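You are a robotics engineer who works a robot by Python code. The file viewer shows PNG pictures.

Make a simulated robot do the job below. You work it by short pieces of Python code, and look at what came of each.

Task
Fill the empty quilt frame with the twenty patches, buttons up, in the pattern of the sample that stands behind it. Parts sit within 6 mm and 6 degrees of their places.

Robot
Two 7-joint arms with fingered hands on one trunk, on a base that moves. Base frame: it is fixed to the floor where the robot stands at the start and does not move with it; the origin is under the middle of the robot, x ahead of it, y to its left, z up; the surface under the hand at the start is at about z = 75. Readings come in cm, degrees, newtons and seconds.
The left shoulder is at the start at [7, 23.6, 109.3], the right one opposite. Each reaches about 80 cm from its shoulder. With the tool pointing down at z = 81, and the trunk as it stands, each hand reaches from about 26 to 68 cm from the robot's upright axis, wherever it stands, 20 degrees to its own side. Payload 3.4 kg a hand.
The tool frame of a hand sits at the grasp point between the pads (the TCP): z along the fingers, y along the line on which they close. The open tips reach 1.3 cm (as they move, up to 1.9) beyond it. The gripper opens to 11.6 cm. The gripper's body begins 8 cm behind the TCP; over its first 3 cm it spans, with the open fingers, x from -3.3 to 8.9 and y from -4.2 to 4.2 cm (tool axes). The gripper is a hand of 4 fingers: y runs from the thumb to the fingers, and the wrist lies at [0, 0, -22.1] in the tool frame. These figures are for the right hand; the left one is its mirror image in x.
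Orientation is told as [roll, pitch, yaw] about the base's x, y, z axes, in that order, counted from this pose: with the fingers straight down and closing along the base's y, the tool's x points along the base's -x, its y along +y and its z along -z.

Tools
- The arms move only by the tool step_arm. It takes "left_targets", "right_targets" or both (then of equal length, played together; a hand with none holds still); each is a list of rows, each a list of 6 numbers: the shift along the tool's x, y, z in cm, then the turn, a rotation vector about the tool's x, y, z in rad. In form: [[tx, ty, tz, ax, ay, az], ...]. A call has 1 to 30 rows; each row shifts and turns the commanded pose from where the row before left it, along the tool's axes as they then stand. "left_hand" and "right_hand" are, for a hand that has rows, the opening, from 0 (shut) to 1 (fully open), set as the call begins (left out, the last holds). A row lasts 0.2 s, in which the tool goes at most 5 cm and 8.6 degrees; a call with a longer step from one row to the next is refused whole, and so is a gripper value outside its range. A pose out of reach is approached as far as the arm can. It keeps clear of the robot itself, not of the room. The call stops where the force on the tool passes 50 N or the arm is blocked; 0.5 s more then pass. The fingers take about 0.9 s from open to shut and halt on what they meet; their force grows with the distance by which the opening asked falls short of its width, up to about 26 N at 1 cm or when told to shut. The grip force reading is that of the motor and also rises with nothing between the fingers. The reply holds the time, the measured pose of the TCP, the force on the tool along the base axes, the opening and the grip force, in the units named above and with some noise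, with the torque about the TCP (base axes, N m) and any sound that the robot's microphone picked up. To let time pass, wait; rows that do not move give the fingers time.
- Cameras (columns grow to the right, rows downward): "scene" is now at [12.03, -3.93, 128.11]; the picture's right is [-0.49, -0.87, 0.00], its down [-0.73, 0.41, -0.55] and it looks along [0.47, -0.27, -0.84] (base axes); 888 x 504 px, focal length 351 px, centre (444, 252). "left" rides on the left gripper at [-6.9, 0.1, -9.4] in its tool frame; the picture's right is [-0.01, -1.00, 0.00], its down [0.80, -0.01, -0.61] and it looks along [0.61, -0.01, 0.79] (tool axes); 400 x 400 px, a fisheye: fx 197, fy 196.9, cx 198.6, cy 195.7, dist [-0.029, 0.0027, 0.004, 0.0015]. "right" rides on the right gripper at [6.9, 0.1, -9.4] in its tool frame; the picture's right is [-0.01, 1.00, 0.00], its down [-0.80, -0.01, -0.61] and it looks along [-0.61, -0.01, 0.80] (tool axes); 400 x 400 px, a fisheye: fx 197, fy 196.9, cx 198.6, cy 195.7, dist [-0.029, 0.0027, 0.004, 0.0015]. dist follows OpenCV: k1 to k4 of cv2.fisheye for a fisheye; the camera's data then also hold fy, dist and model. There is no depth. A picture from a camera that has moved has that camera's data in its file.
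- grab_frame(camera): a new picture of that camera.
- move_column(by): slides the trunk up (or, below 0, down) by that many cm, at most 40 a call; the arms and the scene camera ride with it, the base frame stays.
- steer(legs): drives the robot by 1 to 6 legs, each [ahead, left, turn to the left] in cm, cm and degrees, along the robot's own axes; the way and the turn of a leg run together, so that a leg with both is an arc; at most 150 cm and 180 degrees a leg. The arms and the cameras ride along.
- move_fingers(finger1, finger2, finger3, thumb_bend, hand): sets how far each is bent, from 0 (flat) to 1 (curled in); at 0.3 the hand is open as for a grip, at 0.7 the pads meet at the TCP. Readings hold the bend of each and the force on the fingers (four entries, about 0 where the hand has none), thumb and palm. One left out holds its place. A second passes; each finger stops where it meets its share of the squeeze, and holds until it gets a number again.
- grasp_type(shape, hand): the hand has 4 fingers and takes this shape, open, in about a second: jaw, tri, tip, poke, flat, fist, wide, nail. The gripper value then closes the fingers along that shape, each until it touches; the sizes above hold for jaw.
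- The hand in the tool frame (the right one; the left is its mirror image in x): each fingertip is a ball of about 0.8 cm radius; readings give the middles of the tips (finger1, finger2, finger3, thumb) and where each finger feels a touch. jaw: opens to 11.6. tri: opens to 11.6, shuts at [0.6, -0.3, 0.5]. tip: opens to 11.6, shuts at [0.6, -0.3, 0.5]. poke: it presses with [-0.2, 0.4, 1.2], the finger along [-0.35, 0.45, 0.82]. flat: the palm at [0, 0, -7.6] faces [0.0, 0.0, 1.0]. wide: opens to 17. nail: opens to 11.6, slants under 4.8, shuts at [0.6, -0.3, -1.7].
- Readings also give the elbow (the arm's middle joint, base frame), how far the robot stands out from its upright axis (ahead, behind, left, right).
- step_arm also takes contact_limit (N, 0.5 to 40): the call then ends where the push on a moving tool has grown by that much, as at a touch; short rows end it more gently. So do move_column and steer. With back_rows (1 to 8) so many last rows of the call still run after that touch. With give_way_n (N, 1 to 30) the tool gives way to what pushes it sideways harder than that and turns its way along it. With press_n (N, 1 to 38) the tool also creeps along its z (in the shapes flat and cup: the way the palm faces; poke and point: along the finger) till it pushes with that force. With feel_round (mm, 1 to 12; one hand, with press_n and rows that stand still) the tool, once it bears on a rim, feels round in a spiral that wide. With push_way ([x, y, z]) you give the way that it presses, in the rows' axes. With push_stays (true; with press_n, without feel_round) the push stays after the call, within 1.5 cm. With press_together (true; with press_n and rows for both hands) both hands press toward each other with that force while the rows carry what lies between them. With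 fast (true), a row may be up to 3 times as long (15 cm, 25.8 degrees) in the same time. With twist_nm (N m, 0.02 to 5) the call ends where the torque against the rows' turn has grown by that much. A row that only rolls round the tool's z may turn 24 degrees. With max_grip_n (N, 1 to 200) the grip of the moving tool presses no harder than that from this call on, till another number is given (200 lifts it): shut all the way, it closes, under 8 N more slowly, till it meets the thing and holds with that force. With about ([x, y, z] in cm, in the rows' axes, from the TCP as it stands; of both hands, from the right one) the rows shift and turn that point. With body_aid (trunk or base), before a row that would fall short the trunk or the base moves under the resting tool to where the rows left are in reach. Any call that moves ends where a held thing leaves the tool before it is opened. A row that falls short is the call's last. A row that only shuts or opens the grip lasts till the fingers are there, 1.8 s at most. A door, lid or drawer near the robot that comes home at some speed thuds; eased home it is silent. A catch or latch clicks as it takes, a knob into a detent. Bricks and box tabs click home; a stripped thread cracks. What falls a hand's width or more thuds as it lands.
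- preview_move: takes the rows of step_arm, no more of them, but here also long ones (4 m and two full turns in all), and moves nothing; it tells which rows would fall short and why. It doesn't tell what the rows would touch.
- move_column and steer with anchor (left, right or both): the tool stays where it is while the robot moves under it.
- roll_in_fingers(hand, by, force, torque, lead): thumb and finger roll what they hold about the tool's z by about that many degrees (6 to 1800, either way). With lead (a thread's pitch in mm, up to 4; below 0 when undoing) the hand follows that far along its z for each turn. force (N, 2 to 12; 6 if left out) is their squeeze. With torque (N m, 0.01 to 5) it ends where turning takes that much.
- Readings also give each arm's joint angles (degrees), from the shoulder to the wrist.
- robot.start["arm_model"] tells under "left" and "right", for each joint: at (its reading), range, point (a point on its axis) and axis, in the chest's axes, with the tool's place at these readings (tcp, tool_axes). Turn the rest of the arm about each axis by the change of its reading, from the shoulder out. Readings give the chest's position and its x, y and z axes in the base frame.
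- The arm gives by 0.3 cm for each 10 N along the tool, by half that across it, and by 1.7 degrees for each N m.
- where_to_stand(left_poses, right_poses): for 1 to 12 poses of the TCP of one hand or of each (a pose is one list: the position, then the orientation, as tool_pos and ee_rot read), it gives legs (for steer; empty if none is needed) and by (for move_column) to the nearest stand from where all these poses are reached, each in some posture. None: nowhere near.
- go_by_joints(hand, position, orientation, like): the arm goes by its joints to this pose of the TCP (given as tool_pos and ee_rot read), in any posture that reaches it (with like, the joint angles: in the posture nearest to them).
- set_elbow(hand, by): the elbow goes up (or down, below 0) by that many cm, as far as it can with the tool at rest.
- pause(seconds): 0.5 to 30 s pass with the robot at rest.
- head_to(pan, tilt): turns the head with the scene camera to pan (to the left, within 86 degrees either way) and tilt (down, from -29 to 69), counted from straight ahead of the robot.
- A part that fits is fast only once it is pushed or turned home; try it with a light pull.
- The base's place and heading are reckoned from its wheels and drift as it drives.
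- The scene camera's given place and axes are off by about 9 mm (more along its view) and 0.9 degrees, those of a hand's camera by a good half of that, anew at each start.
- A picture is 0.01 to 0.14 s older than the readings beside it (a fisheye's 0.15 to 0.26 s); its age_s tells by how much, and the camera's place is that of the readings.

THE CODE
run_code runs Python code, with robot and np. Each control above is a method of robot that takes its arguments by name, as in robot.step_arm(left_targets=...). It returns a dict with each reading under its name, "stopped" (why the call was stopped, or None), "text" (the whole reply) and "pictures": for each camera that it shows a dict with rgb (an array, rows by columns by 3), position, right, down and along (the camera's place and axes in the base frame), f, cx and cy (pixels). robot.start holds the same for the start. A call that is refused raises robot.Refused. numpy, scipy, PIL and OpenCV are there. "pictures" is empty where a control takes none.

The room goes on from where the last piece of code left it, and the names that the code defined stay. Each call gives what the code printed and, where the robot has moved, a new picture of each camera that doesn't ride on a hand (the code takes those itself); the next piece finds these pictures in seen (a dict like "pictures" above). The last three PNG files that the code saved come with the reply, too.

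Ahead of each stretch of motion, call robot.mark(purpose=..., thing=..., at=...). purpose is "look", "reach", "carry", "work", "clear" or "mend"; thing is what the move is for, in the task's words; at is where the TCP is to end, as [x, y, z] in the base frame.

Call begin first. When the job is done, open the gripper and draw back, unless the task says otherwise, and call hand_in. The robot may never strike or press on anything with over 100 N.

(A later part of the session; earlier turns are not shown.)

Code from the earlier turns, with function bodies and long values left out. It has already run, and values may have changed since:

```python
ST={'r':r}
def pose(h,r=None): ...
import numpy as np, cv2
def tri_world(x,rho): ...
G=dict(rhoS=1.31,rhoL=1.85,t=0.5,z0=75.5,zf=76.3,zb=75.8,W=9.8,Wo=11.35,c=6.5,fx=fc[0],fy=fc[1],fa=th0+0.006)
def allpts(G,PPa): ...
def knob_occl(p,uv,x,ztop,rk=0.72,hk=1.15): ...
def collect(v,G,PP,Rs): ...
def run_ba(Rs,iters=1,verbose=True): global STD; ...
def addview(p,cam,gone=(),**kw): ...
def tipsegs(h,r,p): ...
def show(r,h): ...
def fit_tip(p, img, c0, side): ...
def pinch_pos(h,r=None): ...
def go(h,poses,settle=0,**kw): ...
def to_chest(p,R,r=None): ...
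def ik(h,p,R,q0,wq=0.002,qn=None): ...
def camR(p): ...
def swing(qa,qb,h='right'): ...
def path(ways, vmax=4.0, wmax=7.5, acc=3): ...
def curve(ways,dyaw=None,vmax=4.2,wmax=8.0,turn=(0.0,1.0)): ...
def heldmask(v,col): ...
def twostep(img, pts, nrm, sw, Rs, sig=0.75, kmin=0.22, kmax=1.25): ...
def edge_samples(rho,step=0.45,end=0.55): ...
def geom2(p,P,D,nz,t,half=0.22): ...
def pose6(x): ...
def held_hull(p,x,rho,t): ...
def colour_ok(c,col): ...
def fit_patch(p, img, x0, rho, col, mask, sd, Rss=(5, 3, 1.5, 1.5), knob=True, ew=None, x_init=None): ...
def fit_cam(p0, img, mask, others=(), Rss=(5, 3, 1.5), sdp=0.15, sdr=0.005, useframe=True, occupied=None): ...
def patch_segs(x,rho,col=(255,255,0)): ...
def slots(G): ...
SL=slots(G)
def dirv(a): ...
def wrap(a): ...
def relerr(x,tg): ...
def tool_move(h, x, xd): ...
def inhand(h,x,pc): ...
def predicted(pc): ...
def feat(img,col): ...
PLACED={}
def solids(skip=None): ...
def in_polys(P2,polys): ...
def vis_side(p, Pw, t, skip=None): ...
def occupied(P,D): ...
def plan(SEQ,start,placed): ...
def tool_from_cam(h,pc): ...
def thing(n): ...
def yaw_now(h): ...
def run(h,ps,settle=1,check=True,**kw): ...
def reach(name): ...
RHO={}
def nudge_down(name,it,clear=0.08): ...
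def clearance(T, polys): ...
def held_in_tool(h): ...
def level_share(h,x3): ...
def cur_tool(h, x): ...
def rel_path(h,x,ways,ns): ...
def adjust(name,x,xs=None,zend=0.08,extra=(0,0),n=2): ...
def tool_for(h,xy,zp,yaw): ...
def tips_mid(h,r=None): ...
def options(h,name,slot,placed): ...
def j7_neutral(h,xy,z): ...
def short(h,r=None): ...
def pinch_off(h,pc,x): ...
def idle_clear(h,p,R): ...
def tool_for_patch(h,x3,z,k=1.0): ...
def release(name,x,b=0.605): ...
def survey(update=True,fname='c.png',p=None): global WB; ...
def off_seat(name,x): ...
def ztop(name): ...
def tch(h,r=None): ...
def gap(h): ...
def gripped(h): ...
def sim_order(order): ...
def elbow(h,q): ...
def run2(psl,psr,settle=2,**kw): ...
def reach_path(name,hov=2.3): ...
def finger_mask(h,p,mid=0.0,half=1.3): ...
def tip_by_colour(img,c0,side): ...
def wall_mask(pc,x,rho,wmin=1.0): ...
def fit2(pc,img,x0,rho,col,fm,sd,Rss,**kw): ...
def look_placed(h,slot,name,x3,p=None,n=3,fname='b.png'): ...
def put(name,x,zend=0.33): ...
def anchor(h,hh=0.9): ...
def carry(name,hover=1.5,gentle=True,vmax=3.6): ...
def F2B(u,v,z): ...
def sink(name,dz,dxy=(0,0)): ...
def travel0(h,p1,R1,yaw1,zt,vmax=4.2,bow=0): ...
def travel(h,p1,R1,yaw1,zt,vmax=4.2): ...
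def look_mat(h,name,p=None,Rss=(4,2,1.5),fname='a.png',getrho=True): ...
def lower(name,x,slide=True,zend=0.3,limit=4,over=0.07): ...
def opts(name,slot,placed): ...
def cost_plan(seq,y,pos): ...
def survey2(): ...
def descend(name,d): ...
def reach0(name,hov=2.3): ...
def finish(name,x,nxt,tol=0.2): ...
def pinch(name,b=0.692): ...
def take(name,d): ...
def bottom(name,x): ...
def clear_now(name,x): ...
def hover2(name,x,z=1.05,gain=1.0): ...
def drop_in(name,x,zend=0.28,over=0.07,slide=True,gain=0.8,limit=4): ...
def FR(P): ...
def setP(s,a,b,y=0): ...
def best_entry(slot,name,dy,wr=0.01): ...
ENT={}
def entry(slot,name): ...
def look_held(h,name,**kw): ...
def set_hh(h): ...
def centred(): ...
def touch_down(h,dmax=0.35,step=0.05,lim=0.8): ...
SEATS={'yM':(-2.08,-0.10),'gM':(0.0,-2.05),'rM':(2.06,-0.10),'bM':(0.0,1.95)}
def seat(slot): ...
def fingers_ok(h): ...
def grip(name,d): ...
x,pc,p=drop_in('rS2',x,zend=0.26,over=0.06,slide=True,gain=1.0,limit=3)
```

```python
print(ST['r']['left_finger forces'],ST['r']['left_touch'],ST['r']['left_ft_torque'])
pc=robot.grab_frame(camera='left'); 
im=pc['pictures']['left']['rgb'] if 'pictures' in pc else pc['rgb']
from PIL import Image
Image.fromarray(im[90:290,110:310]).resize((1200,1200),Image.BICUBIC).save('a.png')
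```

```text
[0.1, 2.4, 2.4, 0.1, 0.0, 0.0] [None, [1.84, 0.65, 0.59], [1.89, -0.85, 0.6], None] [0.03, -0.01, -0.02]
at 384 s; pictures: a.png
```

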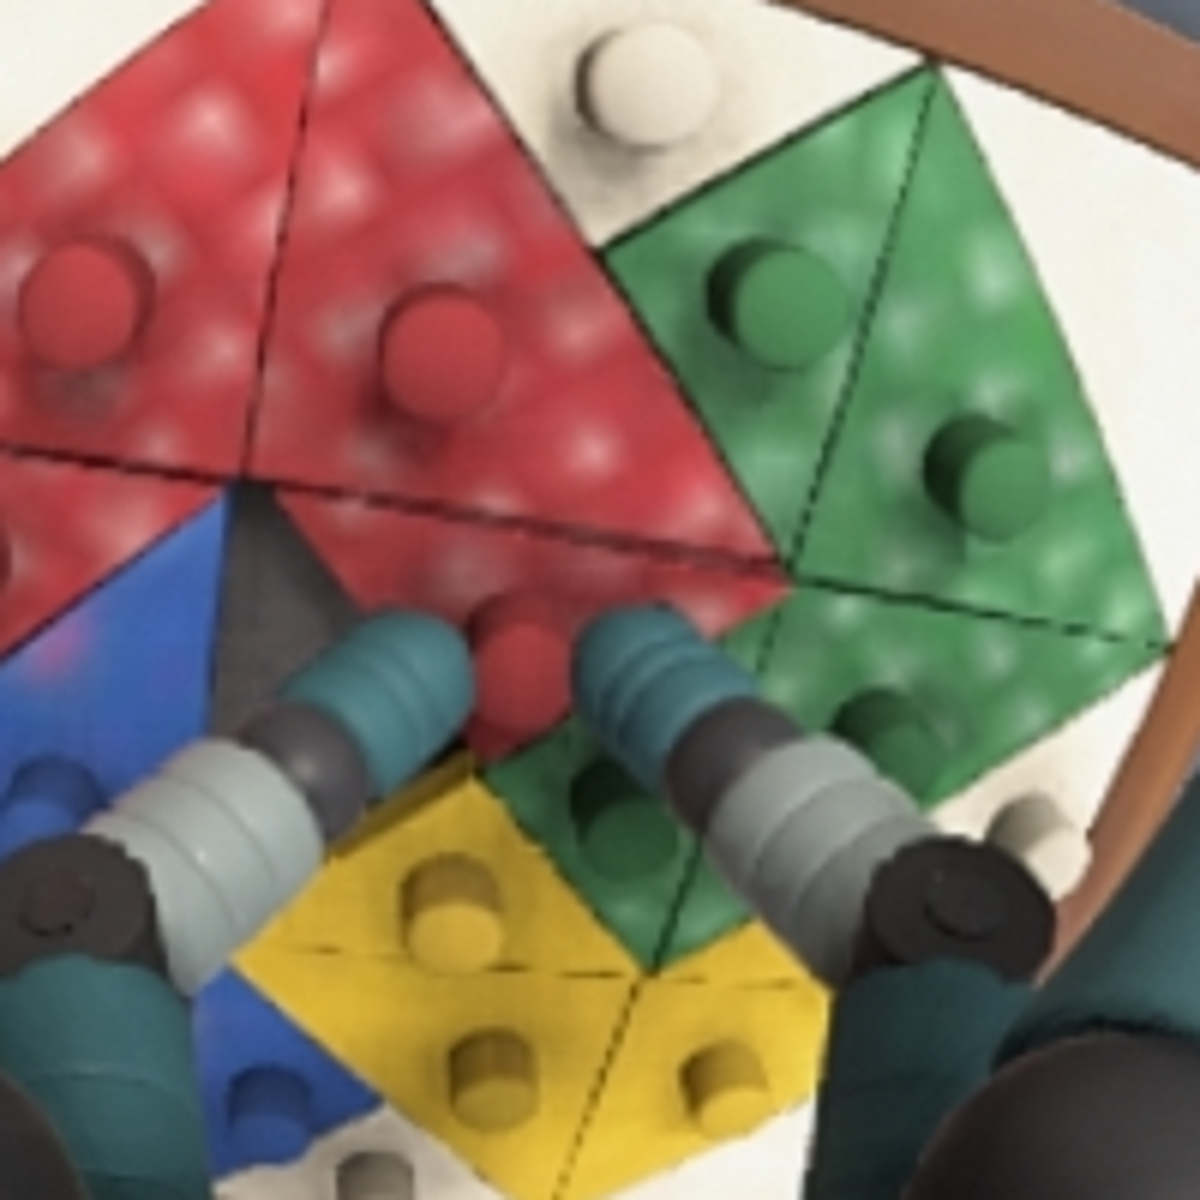

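```python
ST['fitok']=True
x,pc,p,d=finish('rS2',x,'bS1',tol=0.25)
print(d, fingers_ok('left'))
```

```text
t 384.6 [39.58, -22.74, 79.63] [-6.4, -10.5, -0.6] F [0.07, -0.23, 0.16] tips [1.91, 1.79, 0.52] [1.89, -1.86, 0.51] ff [0.0, 0.1] q [75, 24, -105, 116, -125, 75, 22]
placed: cam 83 0.23 | patch [2, 0, 4] 0.18 along apex 0.00 across 0.22 z 0.00 yaw 0.2 tilt -0.3 0.3
t 387.9 [55.43, -3.45, 79.79] [-0.1, -12.2, -90.0] F [0.66, 0.4, -0.48] tips [1.86, 1.85, 0.54] [1.9, -1.85, 0.52] ff [0.0, 0.0] q [85, 58, -110, 100, -89, 56, -126]
aim [55.23 -3.37 79.82] 13 rows; elbow [ 31.2  31.9 114. ]
cam 15 [-0.01 -0.06  0.16] 0.15 | patch [4, 9, 5] 0.27 moved [-0.02 -0.01] 0.1 rho 1.364 | from pinch [-0.02 -0.13 -2.27]
survey cam 142 [ 0.04 -0.06 -0.13] 0.15
gC [0, 18, 1] [-0.07 0.01 0.1] was [-0.02 0.03 0.5]
rC [0, 18, 0] [-0.03 0.01 0.1] was [-0.03 0.01 -0.1]
yC [0, 18, 0] [-0.04 0.04 -0.2] was [0.00 0.04 -0.2]
bC [2, 15, 1] [0.03 -0.11 -0.2] was [0.02 -0.11 0.0]
wT [8, 8, 8] [-0.01 0.03 -0.4] was [-0.03 0.02 -0.3]
gs [8, 0, 5] [-0.23 -0.18 -0.3] was [-0.09 -0.03 -0.7]
rE [1, 18, 0] [0.00 -0.15 -0.3] was [-0.00 -0.17 0.0]
wR [8, 12, 8] [-0.10 -0.00 0.1] was [-0.09 -0.03 0.1]
wB [8, 12, 8] [-0.06 0.04 0.2] was [-0.06 0.01 0.2]
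bs [8, 3, 8] [-0.18 -0.12 0.1] was [-0.08 -0.08 0.0]
yE [0, 18, 0] [0.02 -0.13 0.2] was [-0.00 -0.13 0.2]
wL [8, 12, 8] [-0.08 -0.05 0.2] was [-0.08 -0.08 0.3]
ys [8, 0, 6] [-0.03 -0.05 0.1] was [0.01 -0.12 -0.3]
rs [8, 0, 8] [-0.11 -0.07 -0.3] was [-0.04 -0.08 -0.3]
gE [1, 18, 0] [-0.03 -0.08 -0.1] was [-0.01 -0.11 -0.3]
bE [12, 16, 0] [0.02 -0.15 0.4] was [-0.01 -0.15 0.2]
yM [6, 0, 7] [-0.07 -0.17 0.9] was [-0.12 -0.13 1.0]
gM [8, 0, 6] [-0.28 0.13 0.8] was [-0.16 0.12 1.4]
rM [8, 0, 8] [-0.11 0.12 0.2] was [0.00 0.22 0.2]
[-0.12832522  0.0200816  -2.26731782] True
at 388 s; pictures: scene, b.png, a.png, c.png
```

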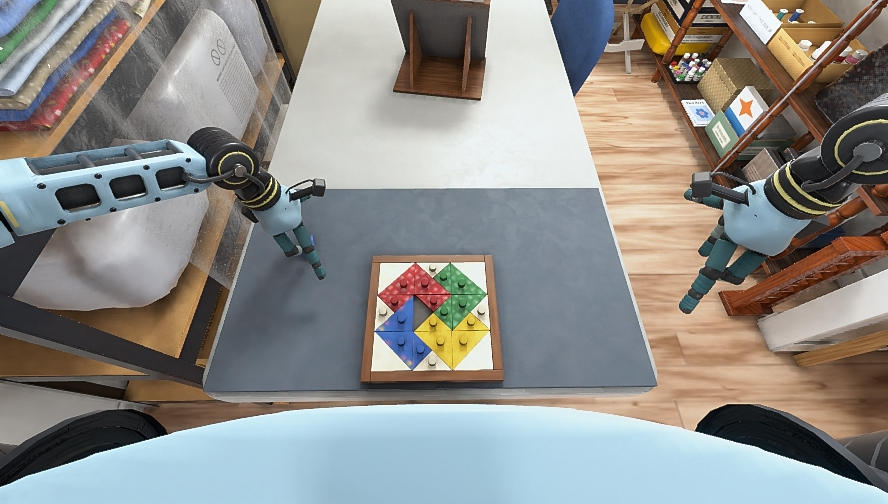

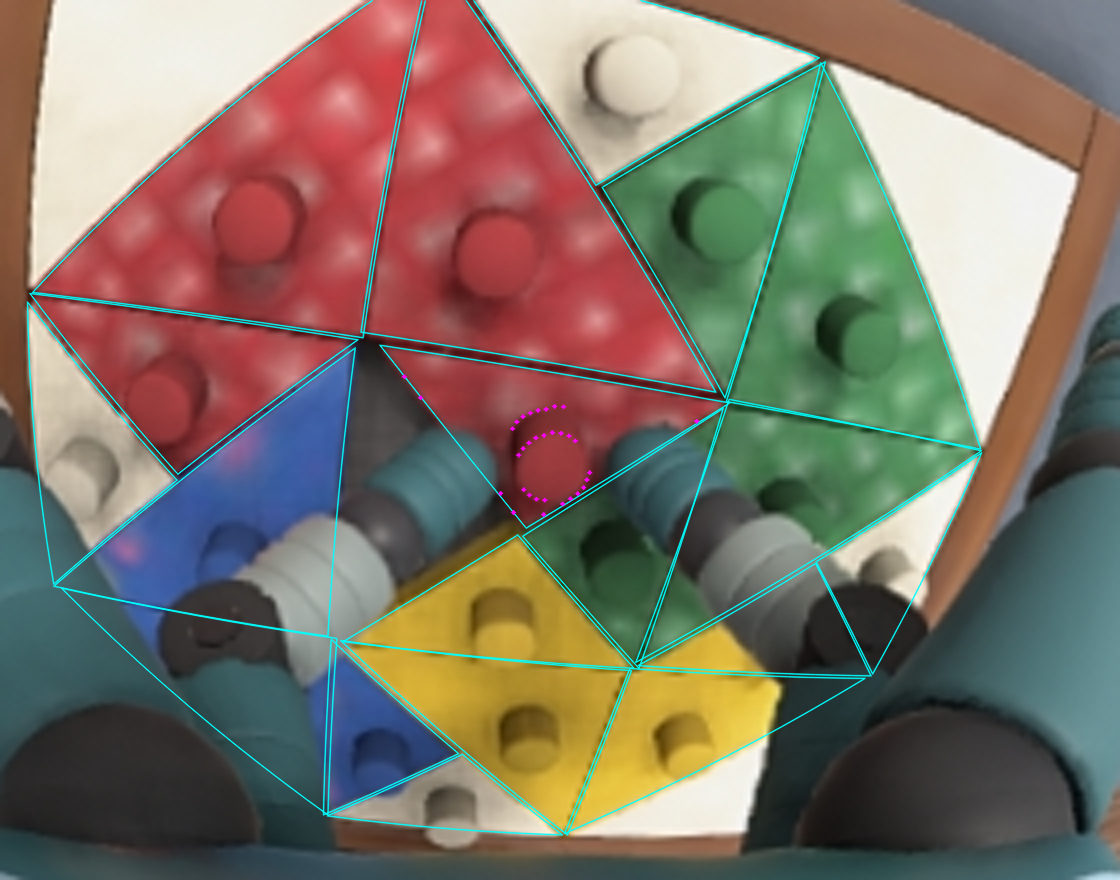

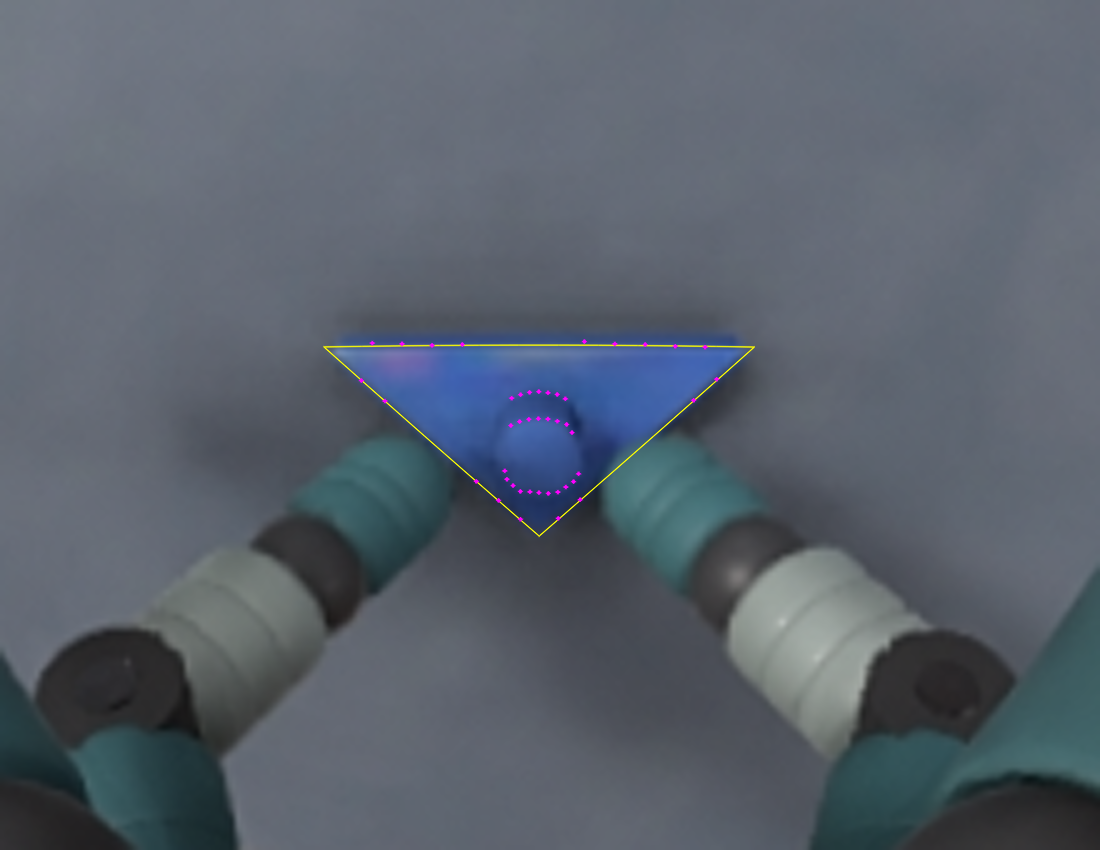

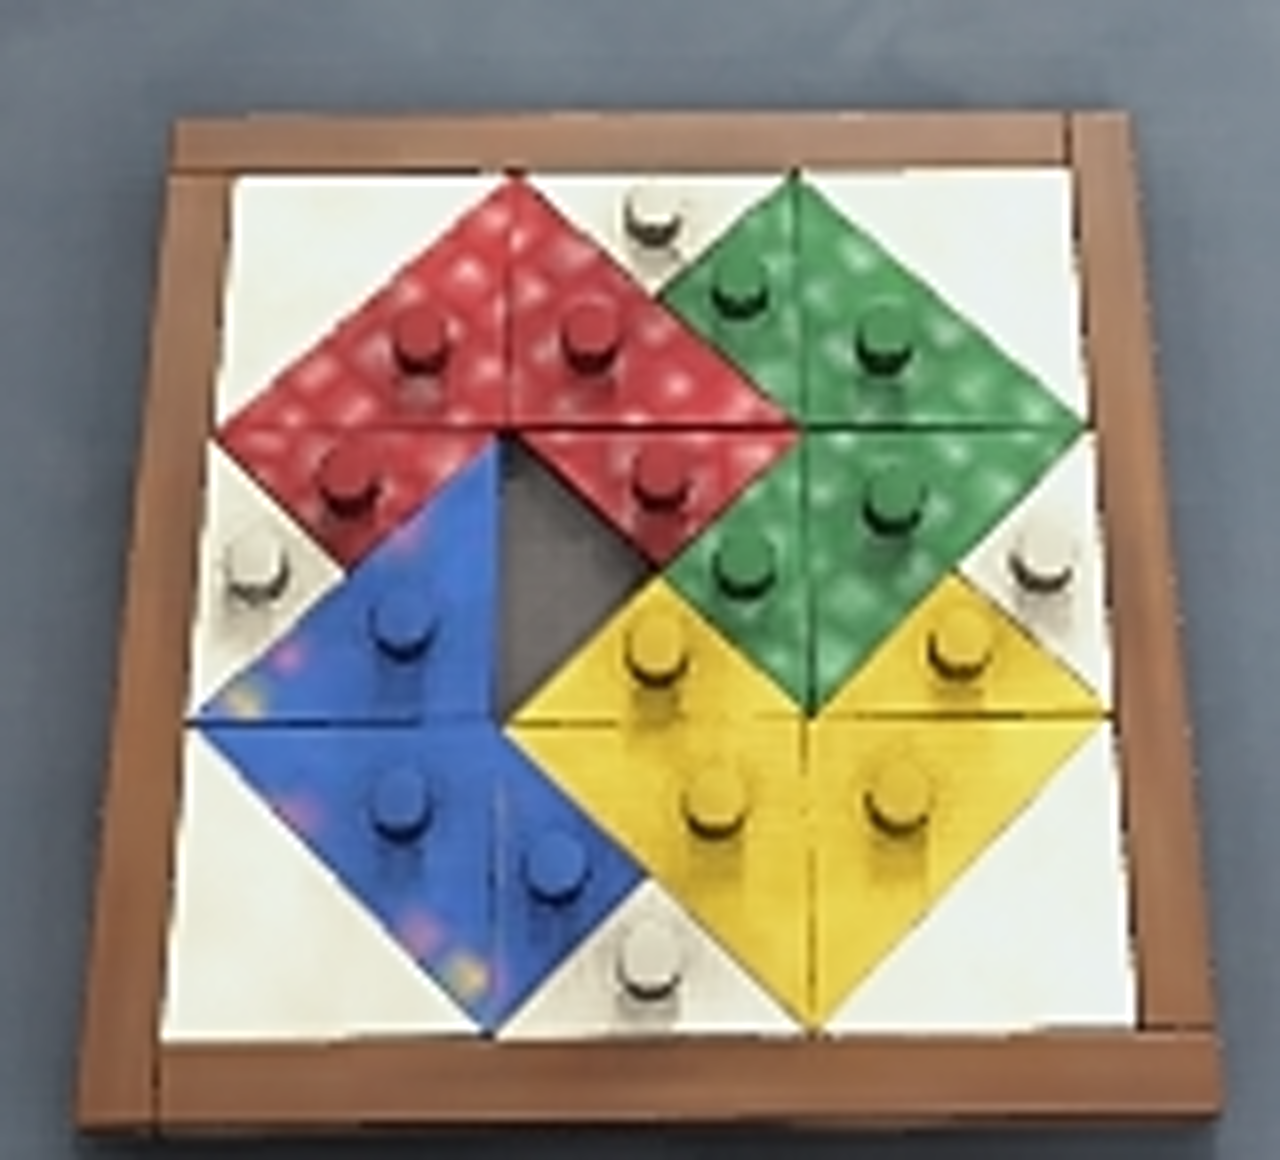

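```python
x,pc,p,d=grip('bS1',d)
print(ST['it'], ST['hh'])
setP('rM',-0.05,0.17,0.2)
for s in ('rM','yM','bE','rE','yE'):
    n,xx=PLACED[s]; T=tri_world(xx,G['rho'+n[1]]); print(s,n,FR(np.c_[T,np.full(3,G['zf'])])[:,:2].round(2).tolist())
xe,c=best_entry('bM','bS1',0); print(FR(np.r_[xe[:2],0][None])[0,:2].round(2), round(c,2))
```

```text
t 389.2 [55.04, -3.42, 78.7] [-0.1, -12.2, -90.0] F [-0.14, 0.07, -0.32] tips [1.86, 1.85, 0.54] [1.9, -1.85, 0.52] ff [0.0, 0.0] q [84, 58, -111, 99, -90, 55, -126]
cam 9 [-0.09 -0.01  0.11] 0.09 | patch [4, 6, 4] 0.2 moved [0.02 0.04] -0.2 rho 1.364 | from pinch [ 0.01  0.15 -1.19]
t 390.1 [55.04, -3.43, 78.71] [0.0, -12.2, -90.0] F [0.14, 0.18, 0.07] tips [1.93, 1.7, 0.54] [1.87, -1.49, 0.51] ff [0.0, 0.0] q [84, 58, -111, 99, -90, 55, -126]
touch None
t 391.6 [55.01, -3.36, 78.56] [0.0, -12.2, -89.9] F [0.6, -0.1, -0.3] tips [1.93, 1.7, 0.54] [1.87, -1.49, 0.51] ff [0.1, 0.0] q [84, 58, -111, 99, -90, 55, -126]
touch None went 0.15
t 392.4 [54.98, -3.27, 78.58] [0.0, -12.2, -90.0] F [0.49, 0.5, 2.4] tips [1.82, 1.49, 0.65] [1.95, -1.21, 0.64] ff [3.8, 2.5] q [84, 58, -111, 100, -90, 55, -126]
touch [[0.37, 0.03, 0.78], [-0.01, 0.47, 0.12]] gap 2.7
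cam 0 [0. 0. 0.] 9 | patch [3, 5, 3] 0.26 moved [-0.16 -0.01] 0.4 rho 1.364 | from pinch [ 0.09 -0.02 -1.17]
tip heights [1.02 1.03]
hh 1.03
[ 0.09342734 -0.02457773 -1.16835493] 1.0343549339796712
rM rS2 [[0.08, -0.18], [3.34, -3.41], [3.32, 3.08]]
yM yS2 [[-0.15, -0.09], [-3.45, 3.09], [-3.34, -3.4]]
bE bL2 [[-3.37, 3.43], [3.14, 3.46], [-3.39, 9.94]]
rE rL1 [[3.45, 3.39], [3.45, -3.11], [9.96, 3.39]]
yE yL2 [[-3.41, -3.36], [-3.43, 3.15], [-9.92, -3.38]]
[-0.    1.95] 0.11
at 392 s; pictures: scene, a.png
```

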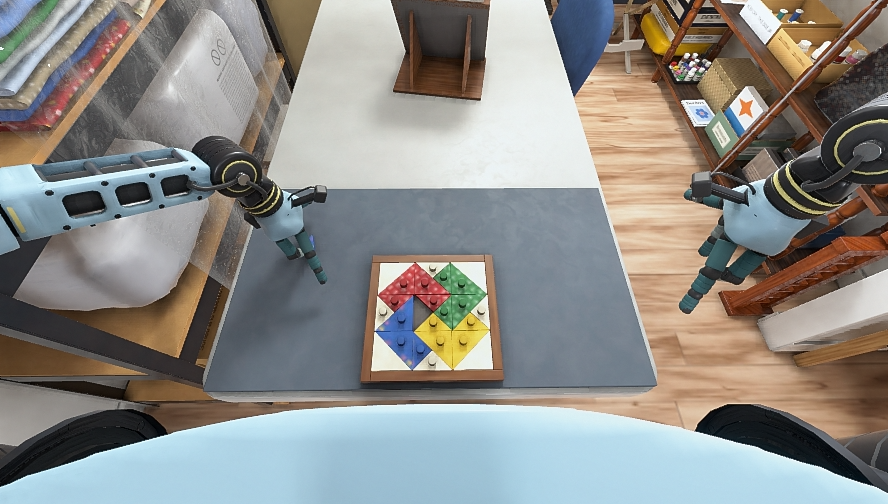

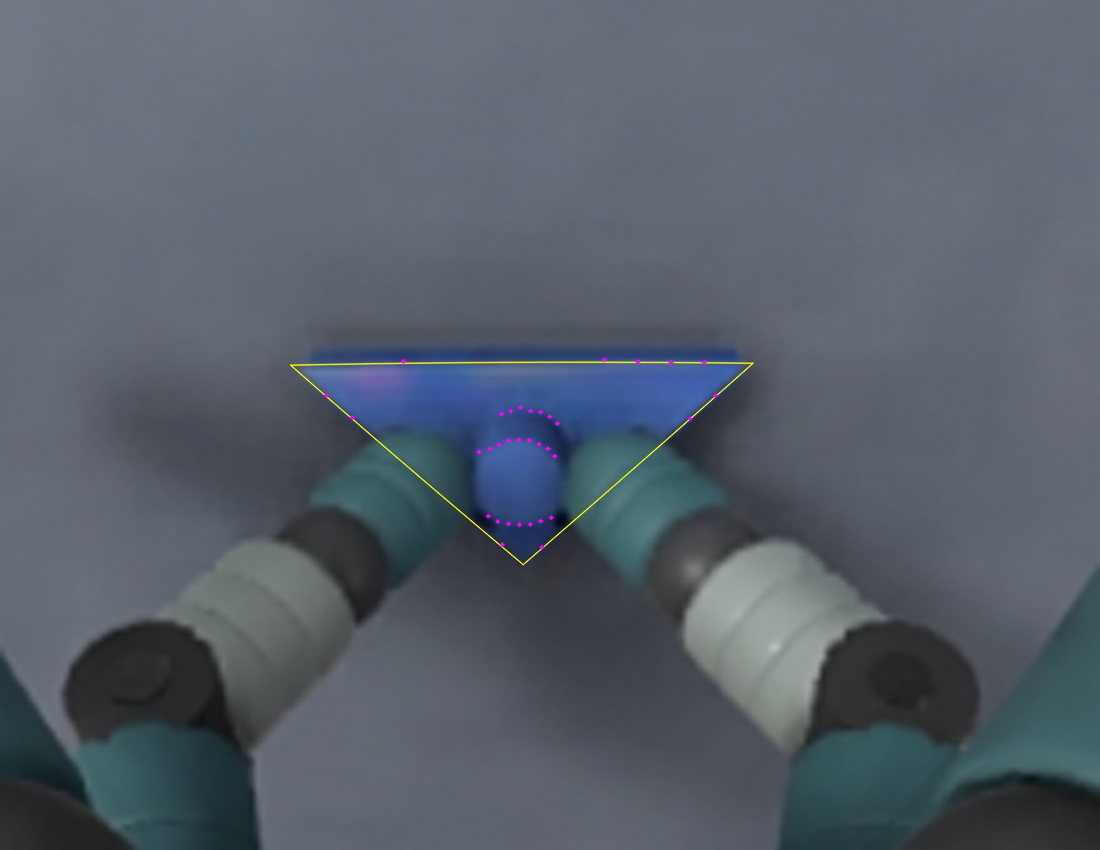

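```python
h='left'; p0,Ra=pose(h)
robot.mark(purpose='carry',thing=thing('bS1'),at=[float(q) for q in p0+[0,0,0.4]])
r=run(h,[(p0,Ra),(p0+[0,0,0.12],Ra),(p0+[0,0,0.4],Ra)],settle=1,check=False); short(h); print('touch',tch(h),'gap',round(gap(h),2))
ff=ST['r']['left_finger forces']; assert min(ff[1:3])>1.2 and gap(h)<2.8 and not r['stopped']
SEATS['bM']=(0.02,1.95)
ENT['bM']=(np.r_[F2B(0.02,1.95,0)[:2],SL['bM'][2]],0.15)
ST['hh']=1.0
x,pc,p=carry('bS1',hover=1.35,gentle=False,vmax=3.0)
print(clear_now('bS1',x), FR(bottom('bS1',x)).round(2), tch('left'))
```

```text
t 393.6 [55.12, -3.39, 79.01] [-0.1, -12.3, -90.0] F [0.0, 0.3, -0.1] tips [1.95, 1.61, 0.66] [1.87, -1.12, 0.59] ff [2.1, 2.3] q [84, 58, -111, 100, -90, 55, -126]
touch [[-0.14, -0.74, -0.04], [0.02, 0.44, 0.1]] gap 2.73
t 398.9 [36.82, -18.85, 80.81] [0.1, -12.1, 75.8] F [-0.32, -0.34, -0.28] tips [1.95, 1.61, 0.66] [1.87, -1.12, 0.59] ff [2.3, 2.2] q [68, 20, -97, 110, -113, 96, 93]
aim [ 37.03 -18.76  80.83] 23 rows; entry offset [0.02 0.01] 0 clear 0.15 level 1
cam 89 [ 0.02 -0.   -0.06] [ 0.21 -0.09  0.19] 0.16 | patch [3, 9, 1] 0.22 sd [0.03 0.02 0.05] [1.1 2.3 1.6] slip [-0.09  0.04 -0.01] [-0.7  3.7  3.8]
along apex -0.06 across -0.16 z 1.33 yaw -0.5 tilt 3.7 4.3 | from entry along apex -0.05 across -0.18 z 1.33 yaw -0.5 tilt 3.7 4.3 in tool [2.   0.24 1.63]
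(0.01, array([0.5 , 0.95, 0.53])) [[-0.12  0.15  0.5 ]
 [ 3.14  3.35  0.95]
 [-3.34  3.43  0.53]] [[-0.17, -0.8, 0.04], [-0.04, 0.69, 0.03]]
at 399 s; pictures: scene, a.png
```

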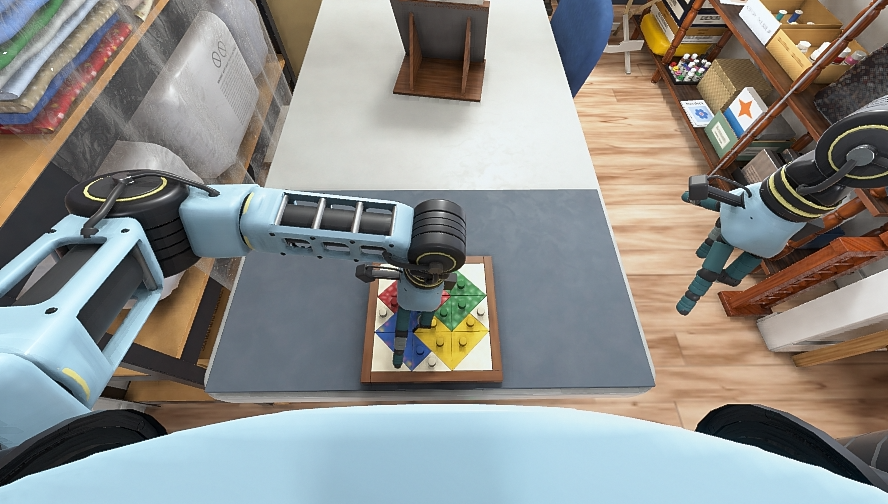

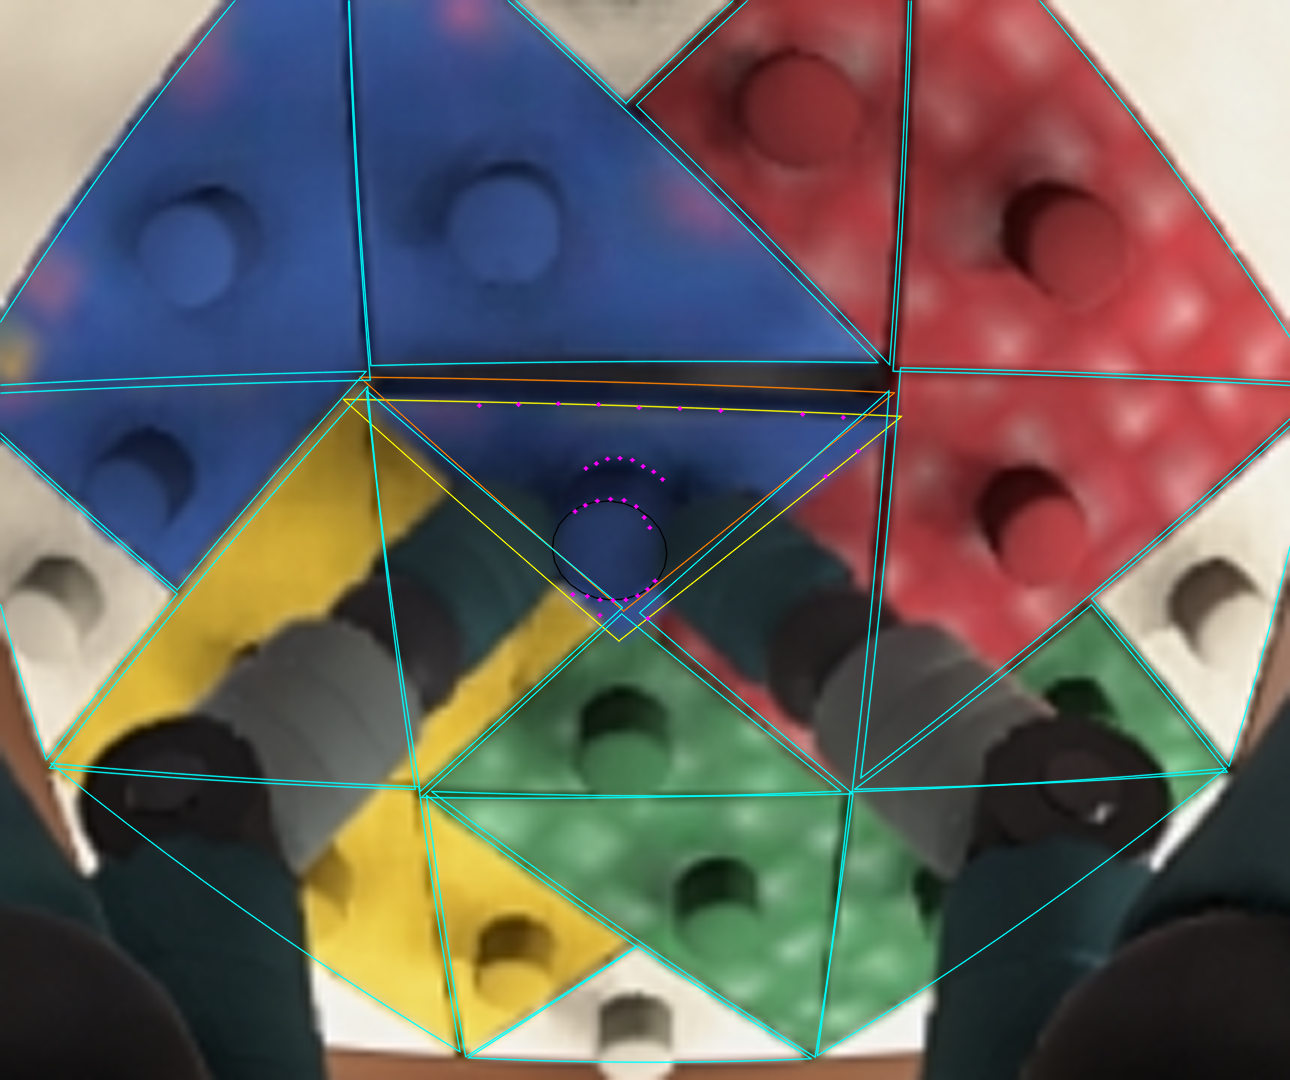

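```python
def plain(h='left',n=6,box=(110,110,310,270),g=0.55,sc=6,fn='b.png'):
    ims=[]
    for i in range(n):
        q=robot.grab_frame(camera=h); ims.append((q['pictures'][h]['rgb'] if 'pictures' in q else q['rgb']).astype(float))
    im=np.mean(ims,0); im=255*(im/255)**g
    c=im[box[1]:box[3],box[0]:box[2]].astype(np.uint8)
    Image.fromarray(c).resize((c.shape[1]*sc,c.shape[0]*sc),Image.BICUBIC).save(fn); return im
im=plain()
```

```text
at 399 s; pictures: b.png
```

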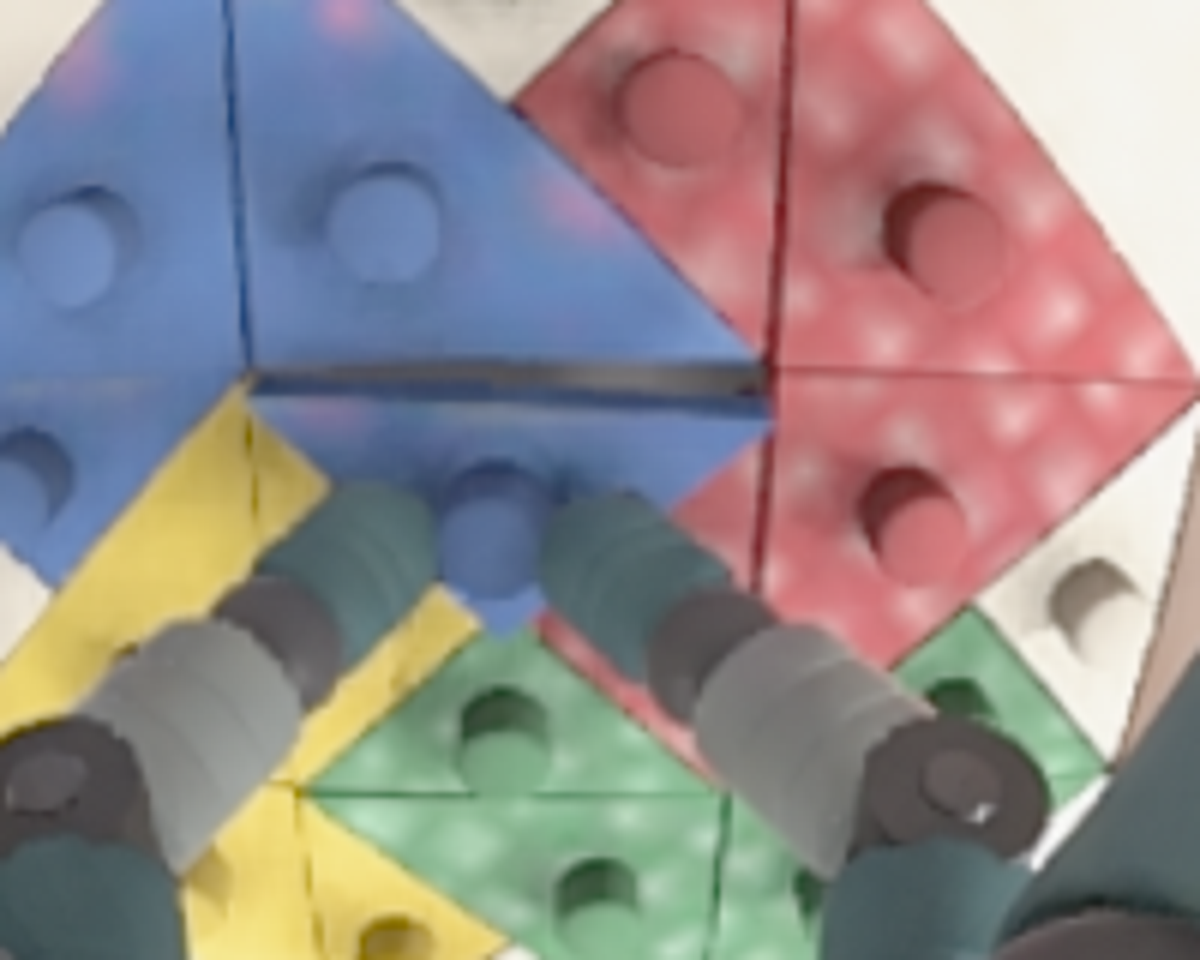

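```python
print(RHO)
RHO['bS1']=1.335
x,pc,p=look_held('left','bS1',n=6,sd=(.2,.2,.05,.05,.08,.08),Rss=(4,3,2,1.5))
print(relerr(x,ST['entry']), clear_now('bS1',x), FR(bottom('bS1',x)).round(2))
```

```text
{'rL2': 1.9216631904030872, 'yL1': 1.9081926088979653, 'bL1': 1.9024777471164456, 'wS4': 1.3608088987603435, 'gS2': 1.325909626796876, 'rL1': 1.910560257555134, 'wS2': 1.3514102242792714, 'wS1': 1.345, 'yL2': 1.8931889058830342, 'bS2': 1.3202108109602197, 'wS3': 1.345, 'yS1': 1.3233574583448093, 'rS1': 1.3462540860229852, 'bL2': 1.8937568614723292, 'yS2': 1.333102384741557, 'gS1': 1.327404981753881, 'rS2': 1.3446994655618245, 'bS1': 1.3636796491004735}
cam 86 [ 0.02 -0.   -0.06] [ 0.21 -0.08  0.19] 0.15 | patch [3, 9, 2] 0.22 sd [0.03 0.02 0.05] [0.9 2.  1.4] slip [ 0.03  0.   -0.01] [0.4 2.7 0.4]
along apex -0.06 across -0.15 z 1.34 yaw 0.0 tilt 6.4 4.7 (0.01, array([0.49, 1.11, 0.39])) [[-0.04  0.17  0.49]
 [ 3.17  3.39  1.11]
 [-3.28  3.42  0.39]]
at 399 s; pictures: a.png
```

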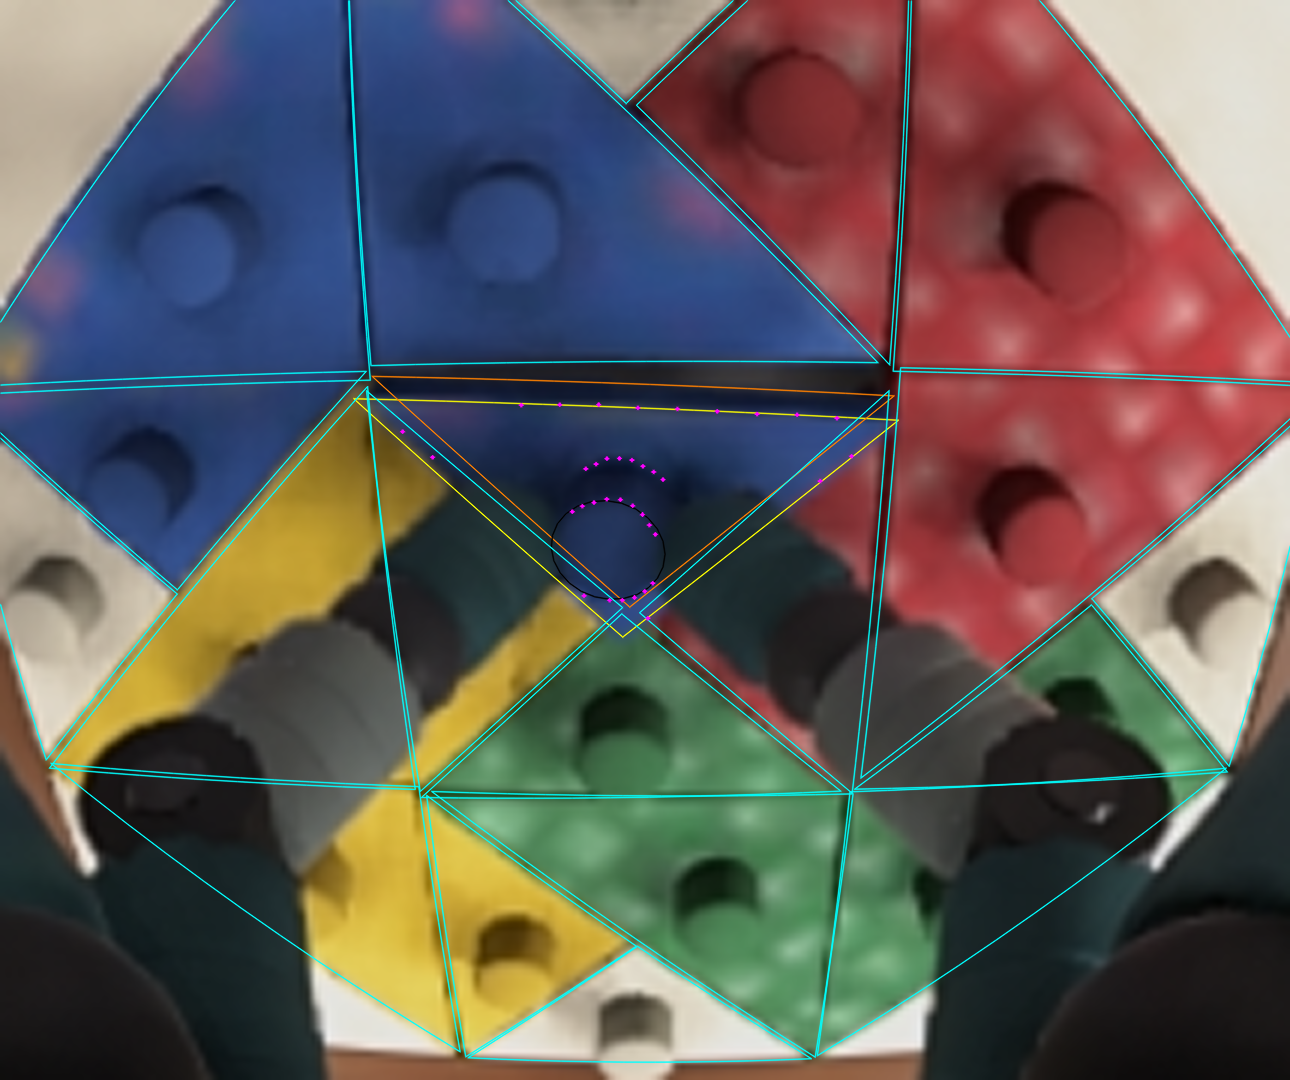

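```python
x,pc,p=look_held('left','bS1',n=6,sd=(.2,.2,.05,.05,.1,.1),Rss=(3,2,1.5))
print(relerr(x,ST['entry']), clear_now('bS1',x), FR(bottom('bS1',x)).round(2))
assert ST['fitok'] and abs(np.degrees(x[4]))<12 and abs(np.degrees(x[5]))<12
x,pc,p=hover2('bS1',x,z=1.02,gain=0.85)
print(FR(bottom('bS1',x)).round(2), tch('left'))
im=plain()
```

```text
cam 89 [ 0.02 -0.   -0.06] [ 0.21 -0.09  0.19] 0.15 | patch [3, 11, 2] 0.25 sd [0.03 0.02 0.05] [1.  2.2 1.5] slip [ 0.   -0.01 -0.01] [-0.   0.2  0. ]
along apex -0.06 across -0.14 z 1.33 yaw 0.3 tilt 6.6 4.7 (0.03, array([0.48, 1.12, 0.38])) [[-0.03  0.17  0.48]
 [ 3.17  3.4   1.12]
 [-3.28  3.4   0.38]]
t 400.1 [37.29, -18.92, 80.2] [6.5, -7.3, 74.0] F [-0.35, -0.34, -0.2] tips [1.95, 1.61, 0.66] [1.87, -1.12, 0.59] ff [2.2, 2.1] q [67, 23, -94, 108, -109, 92, 85]
cam 97 [-0.06 -0.02 -0.09] [ 0.04 -0.07  0.13] 0.12 | patch [3, 7, 2] 0.26 sd [0.03 0.03 0.05] [0.9 1.5 1.4] slip [ 0.05  0.01 -0.02] [-0.2  2.4  0.9]
from entry along apex -0.04 across 0.11 z 0.95 yaw -0.4 tilt 2.6 0.6 clear (0.02, array([0.23, 0.42, 0.12]))
[[ 0.15  0.1   0.23]
 [ 3.41  3.33  0.42]
 [-3.07  3.37  0.12]] [[-0.21, -0.75, -0.09], [-0.19, 0.8, -0.05]]
at 400 s; pictures: scene, a.png, b.png
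```

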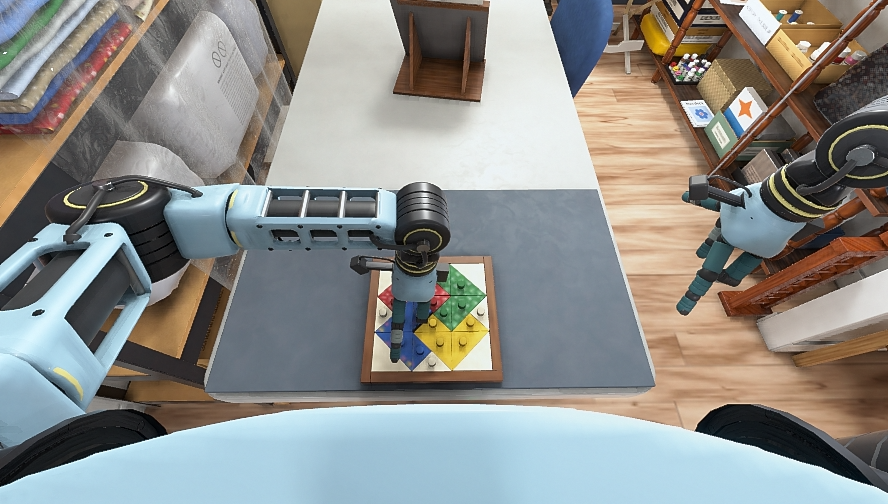

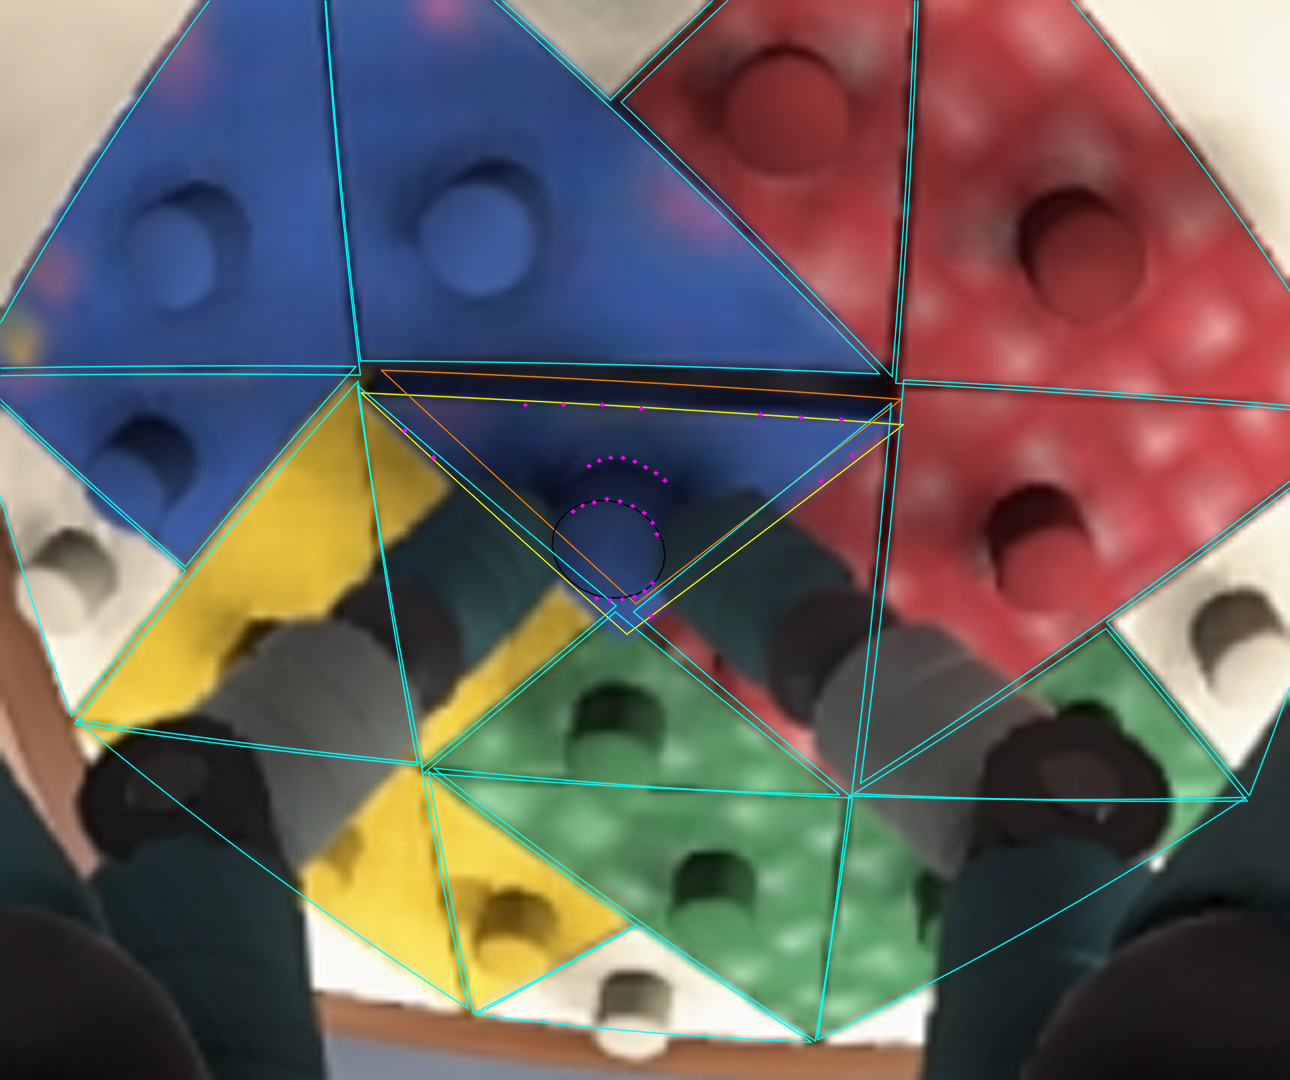

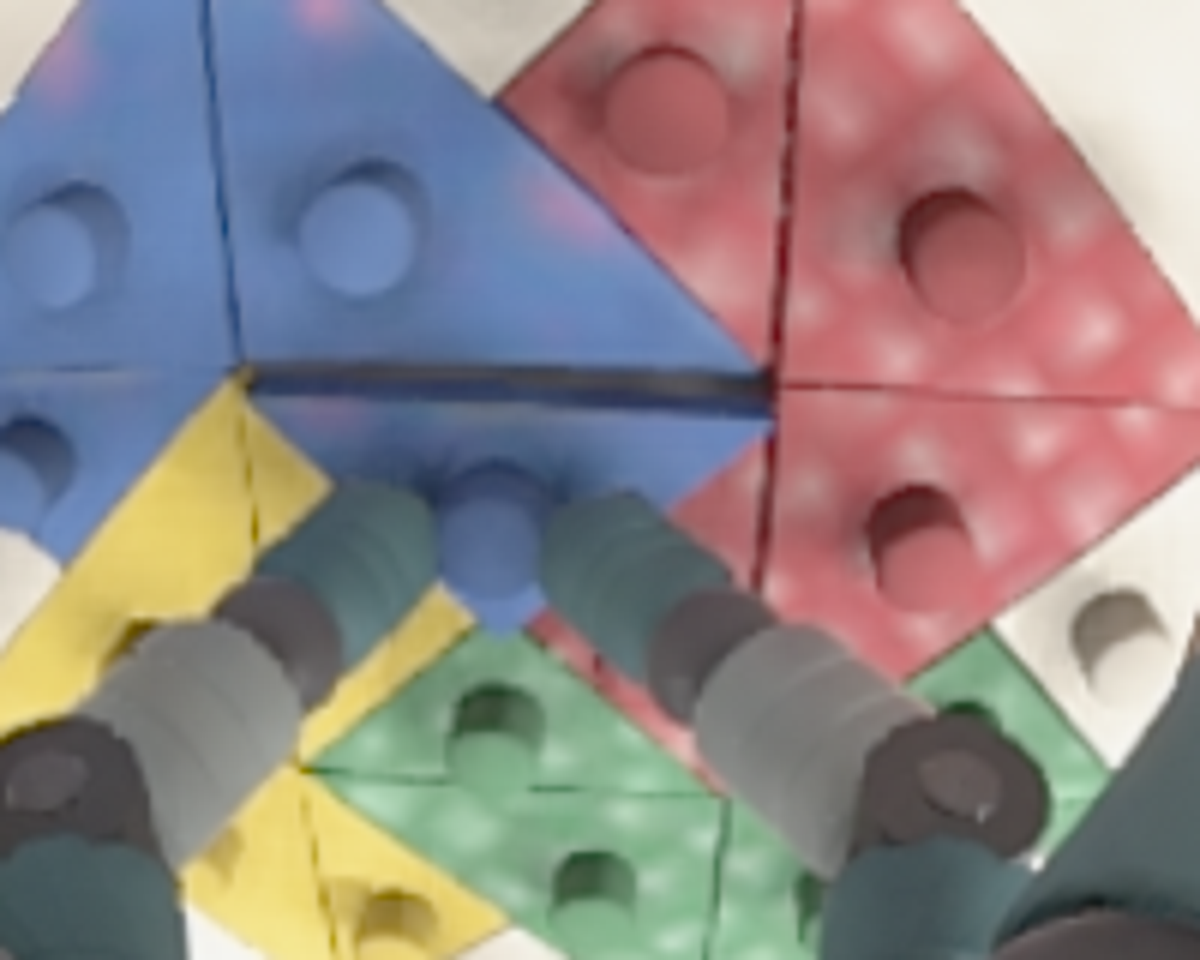

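```python
ST['entry']=np.r_[F2B(0.02,1.92,0)[:2],SL['bM'][2]]
x[4]*=0.6
x,pc,p=drop_in('bS1',x,zend=0.2,slide=False,gain=0.9,limit=3)
print(FR(bottom('bS1',x)).round(2), tch('left'))
im=plain()
```

```text
t 401.3 [37.4, -18.81, 79.44] [8.0, -6.9, 74.3] F [-0.13, -0.04, -0.05] tips [1.95, 1.61, 0.66] [1.92, -0.96, 0.47] ff [2.2, 2.2] q [66, 23, -94, 106, -108, 91, 84]
cam 84 [-0.1   0.01 -0.09] [ 0.07 -0.05  0.09] 0.11 | patch [3, 0, 2] 0.16 sd [0.03 0.03 0.05] [0.9 1.4 1.4] slip [-0.01  0.    0.01] [ 0.2 -1.  -0.2]
along apex -0.08 across 0.12 z 0.21 yaw 0.3 tilt 0.1 0.0 | from seat: along apex -0.06 across 0.10 z 0.21 yaw 0.3 tilt 0.1 0.0 off 0.08 touch [[-0.26, -0.71, -0.06], [-0.14, 0.42, 0.14]]
[[ 0.13  0.11 -0.49]
 [ 3.36  3.37 -0.49]
 [-3.13  3.34 -0.49]] [[-0.26, -0.71, -0.06], [-0.14, 0.42, 0.14]]
at 401 s; pictures: scene, a.png, b.png
```

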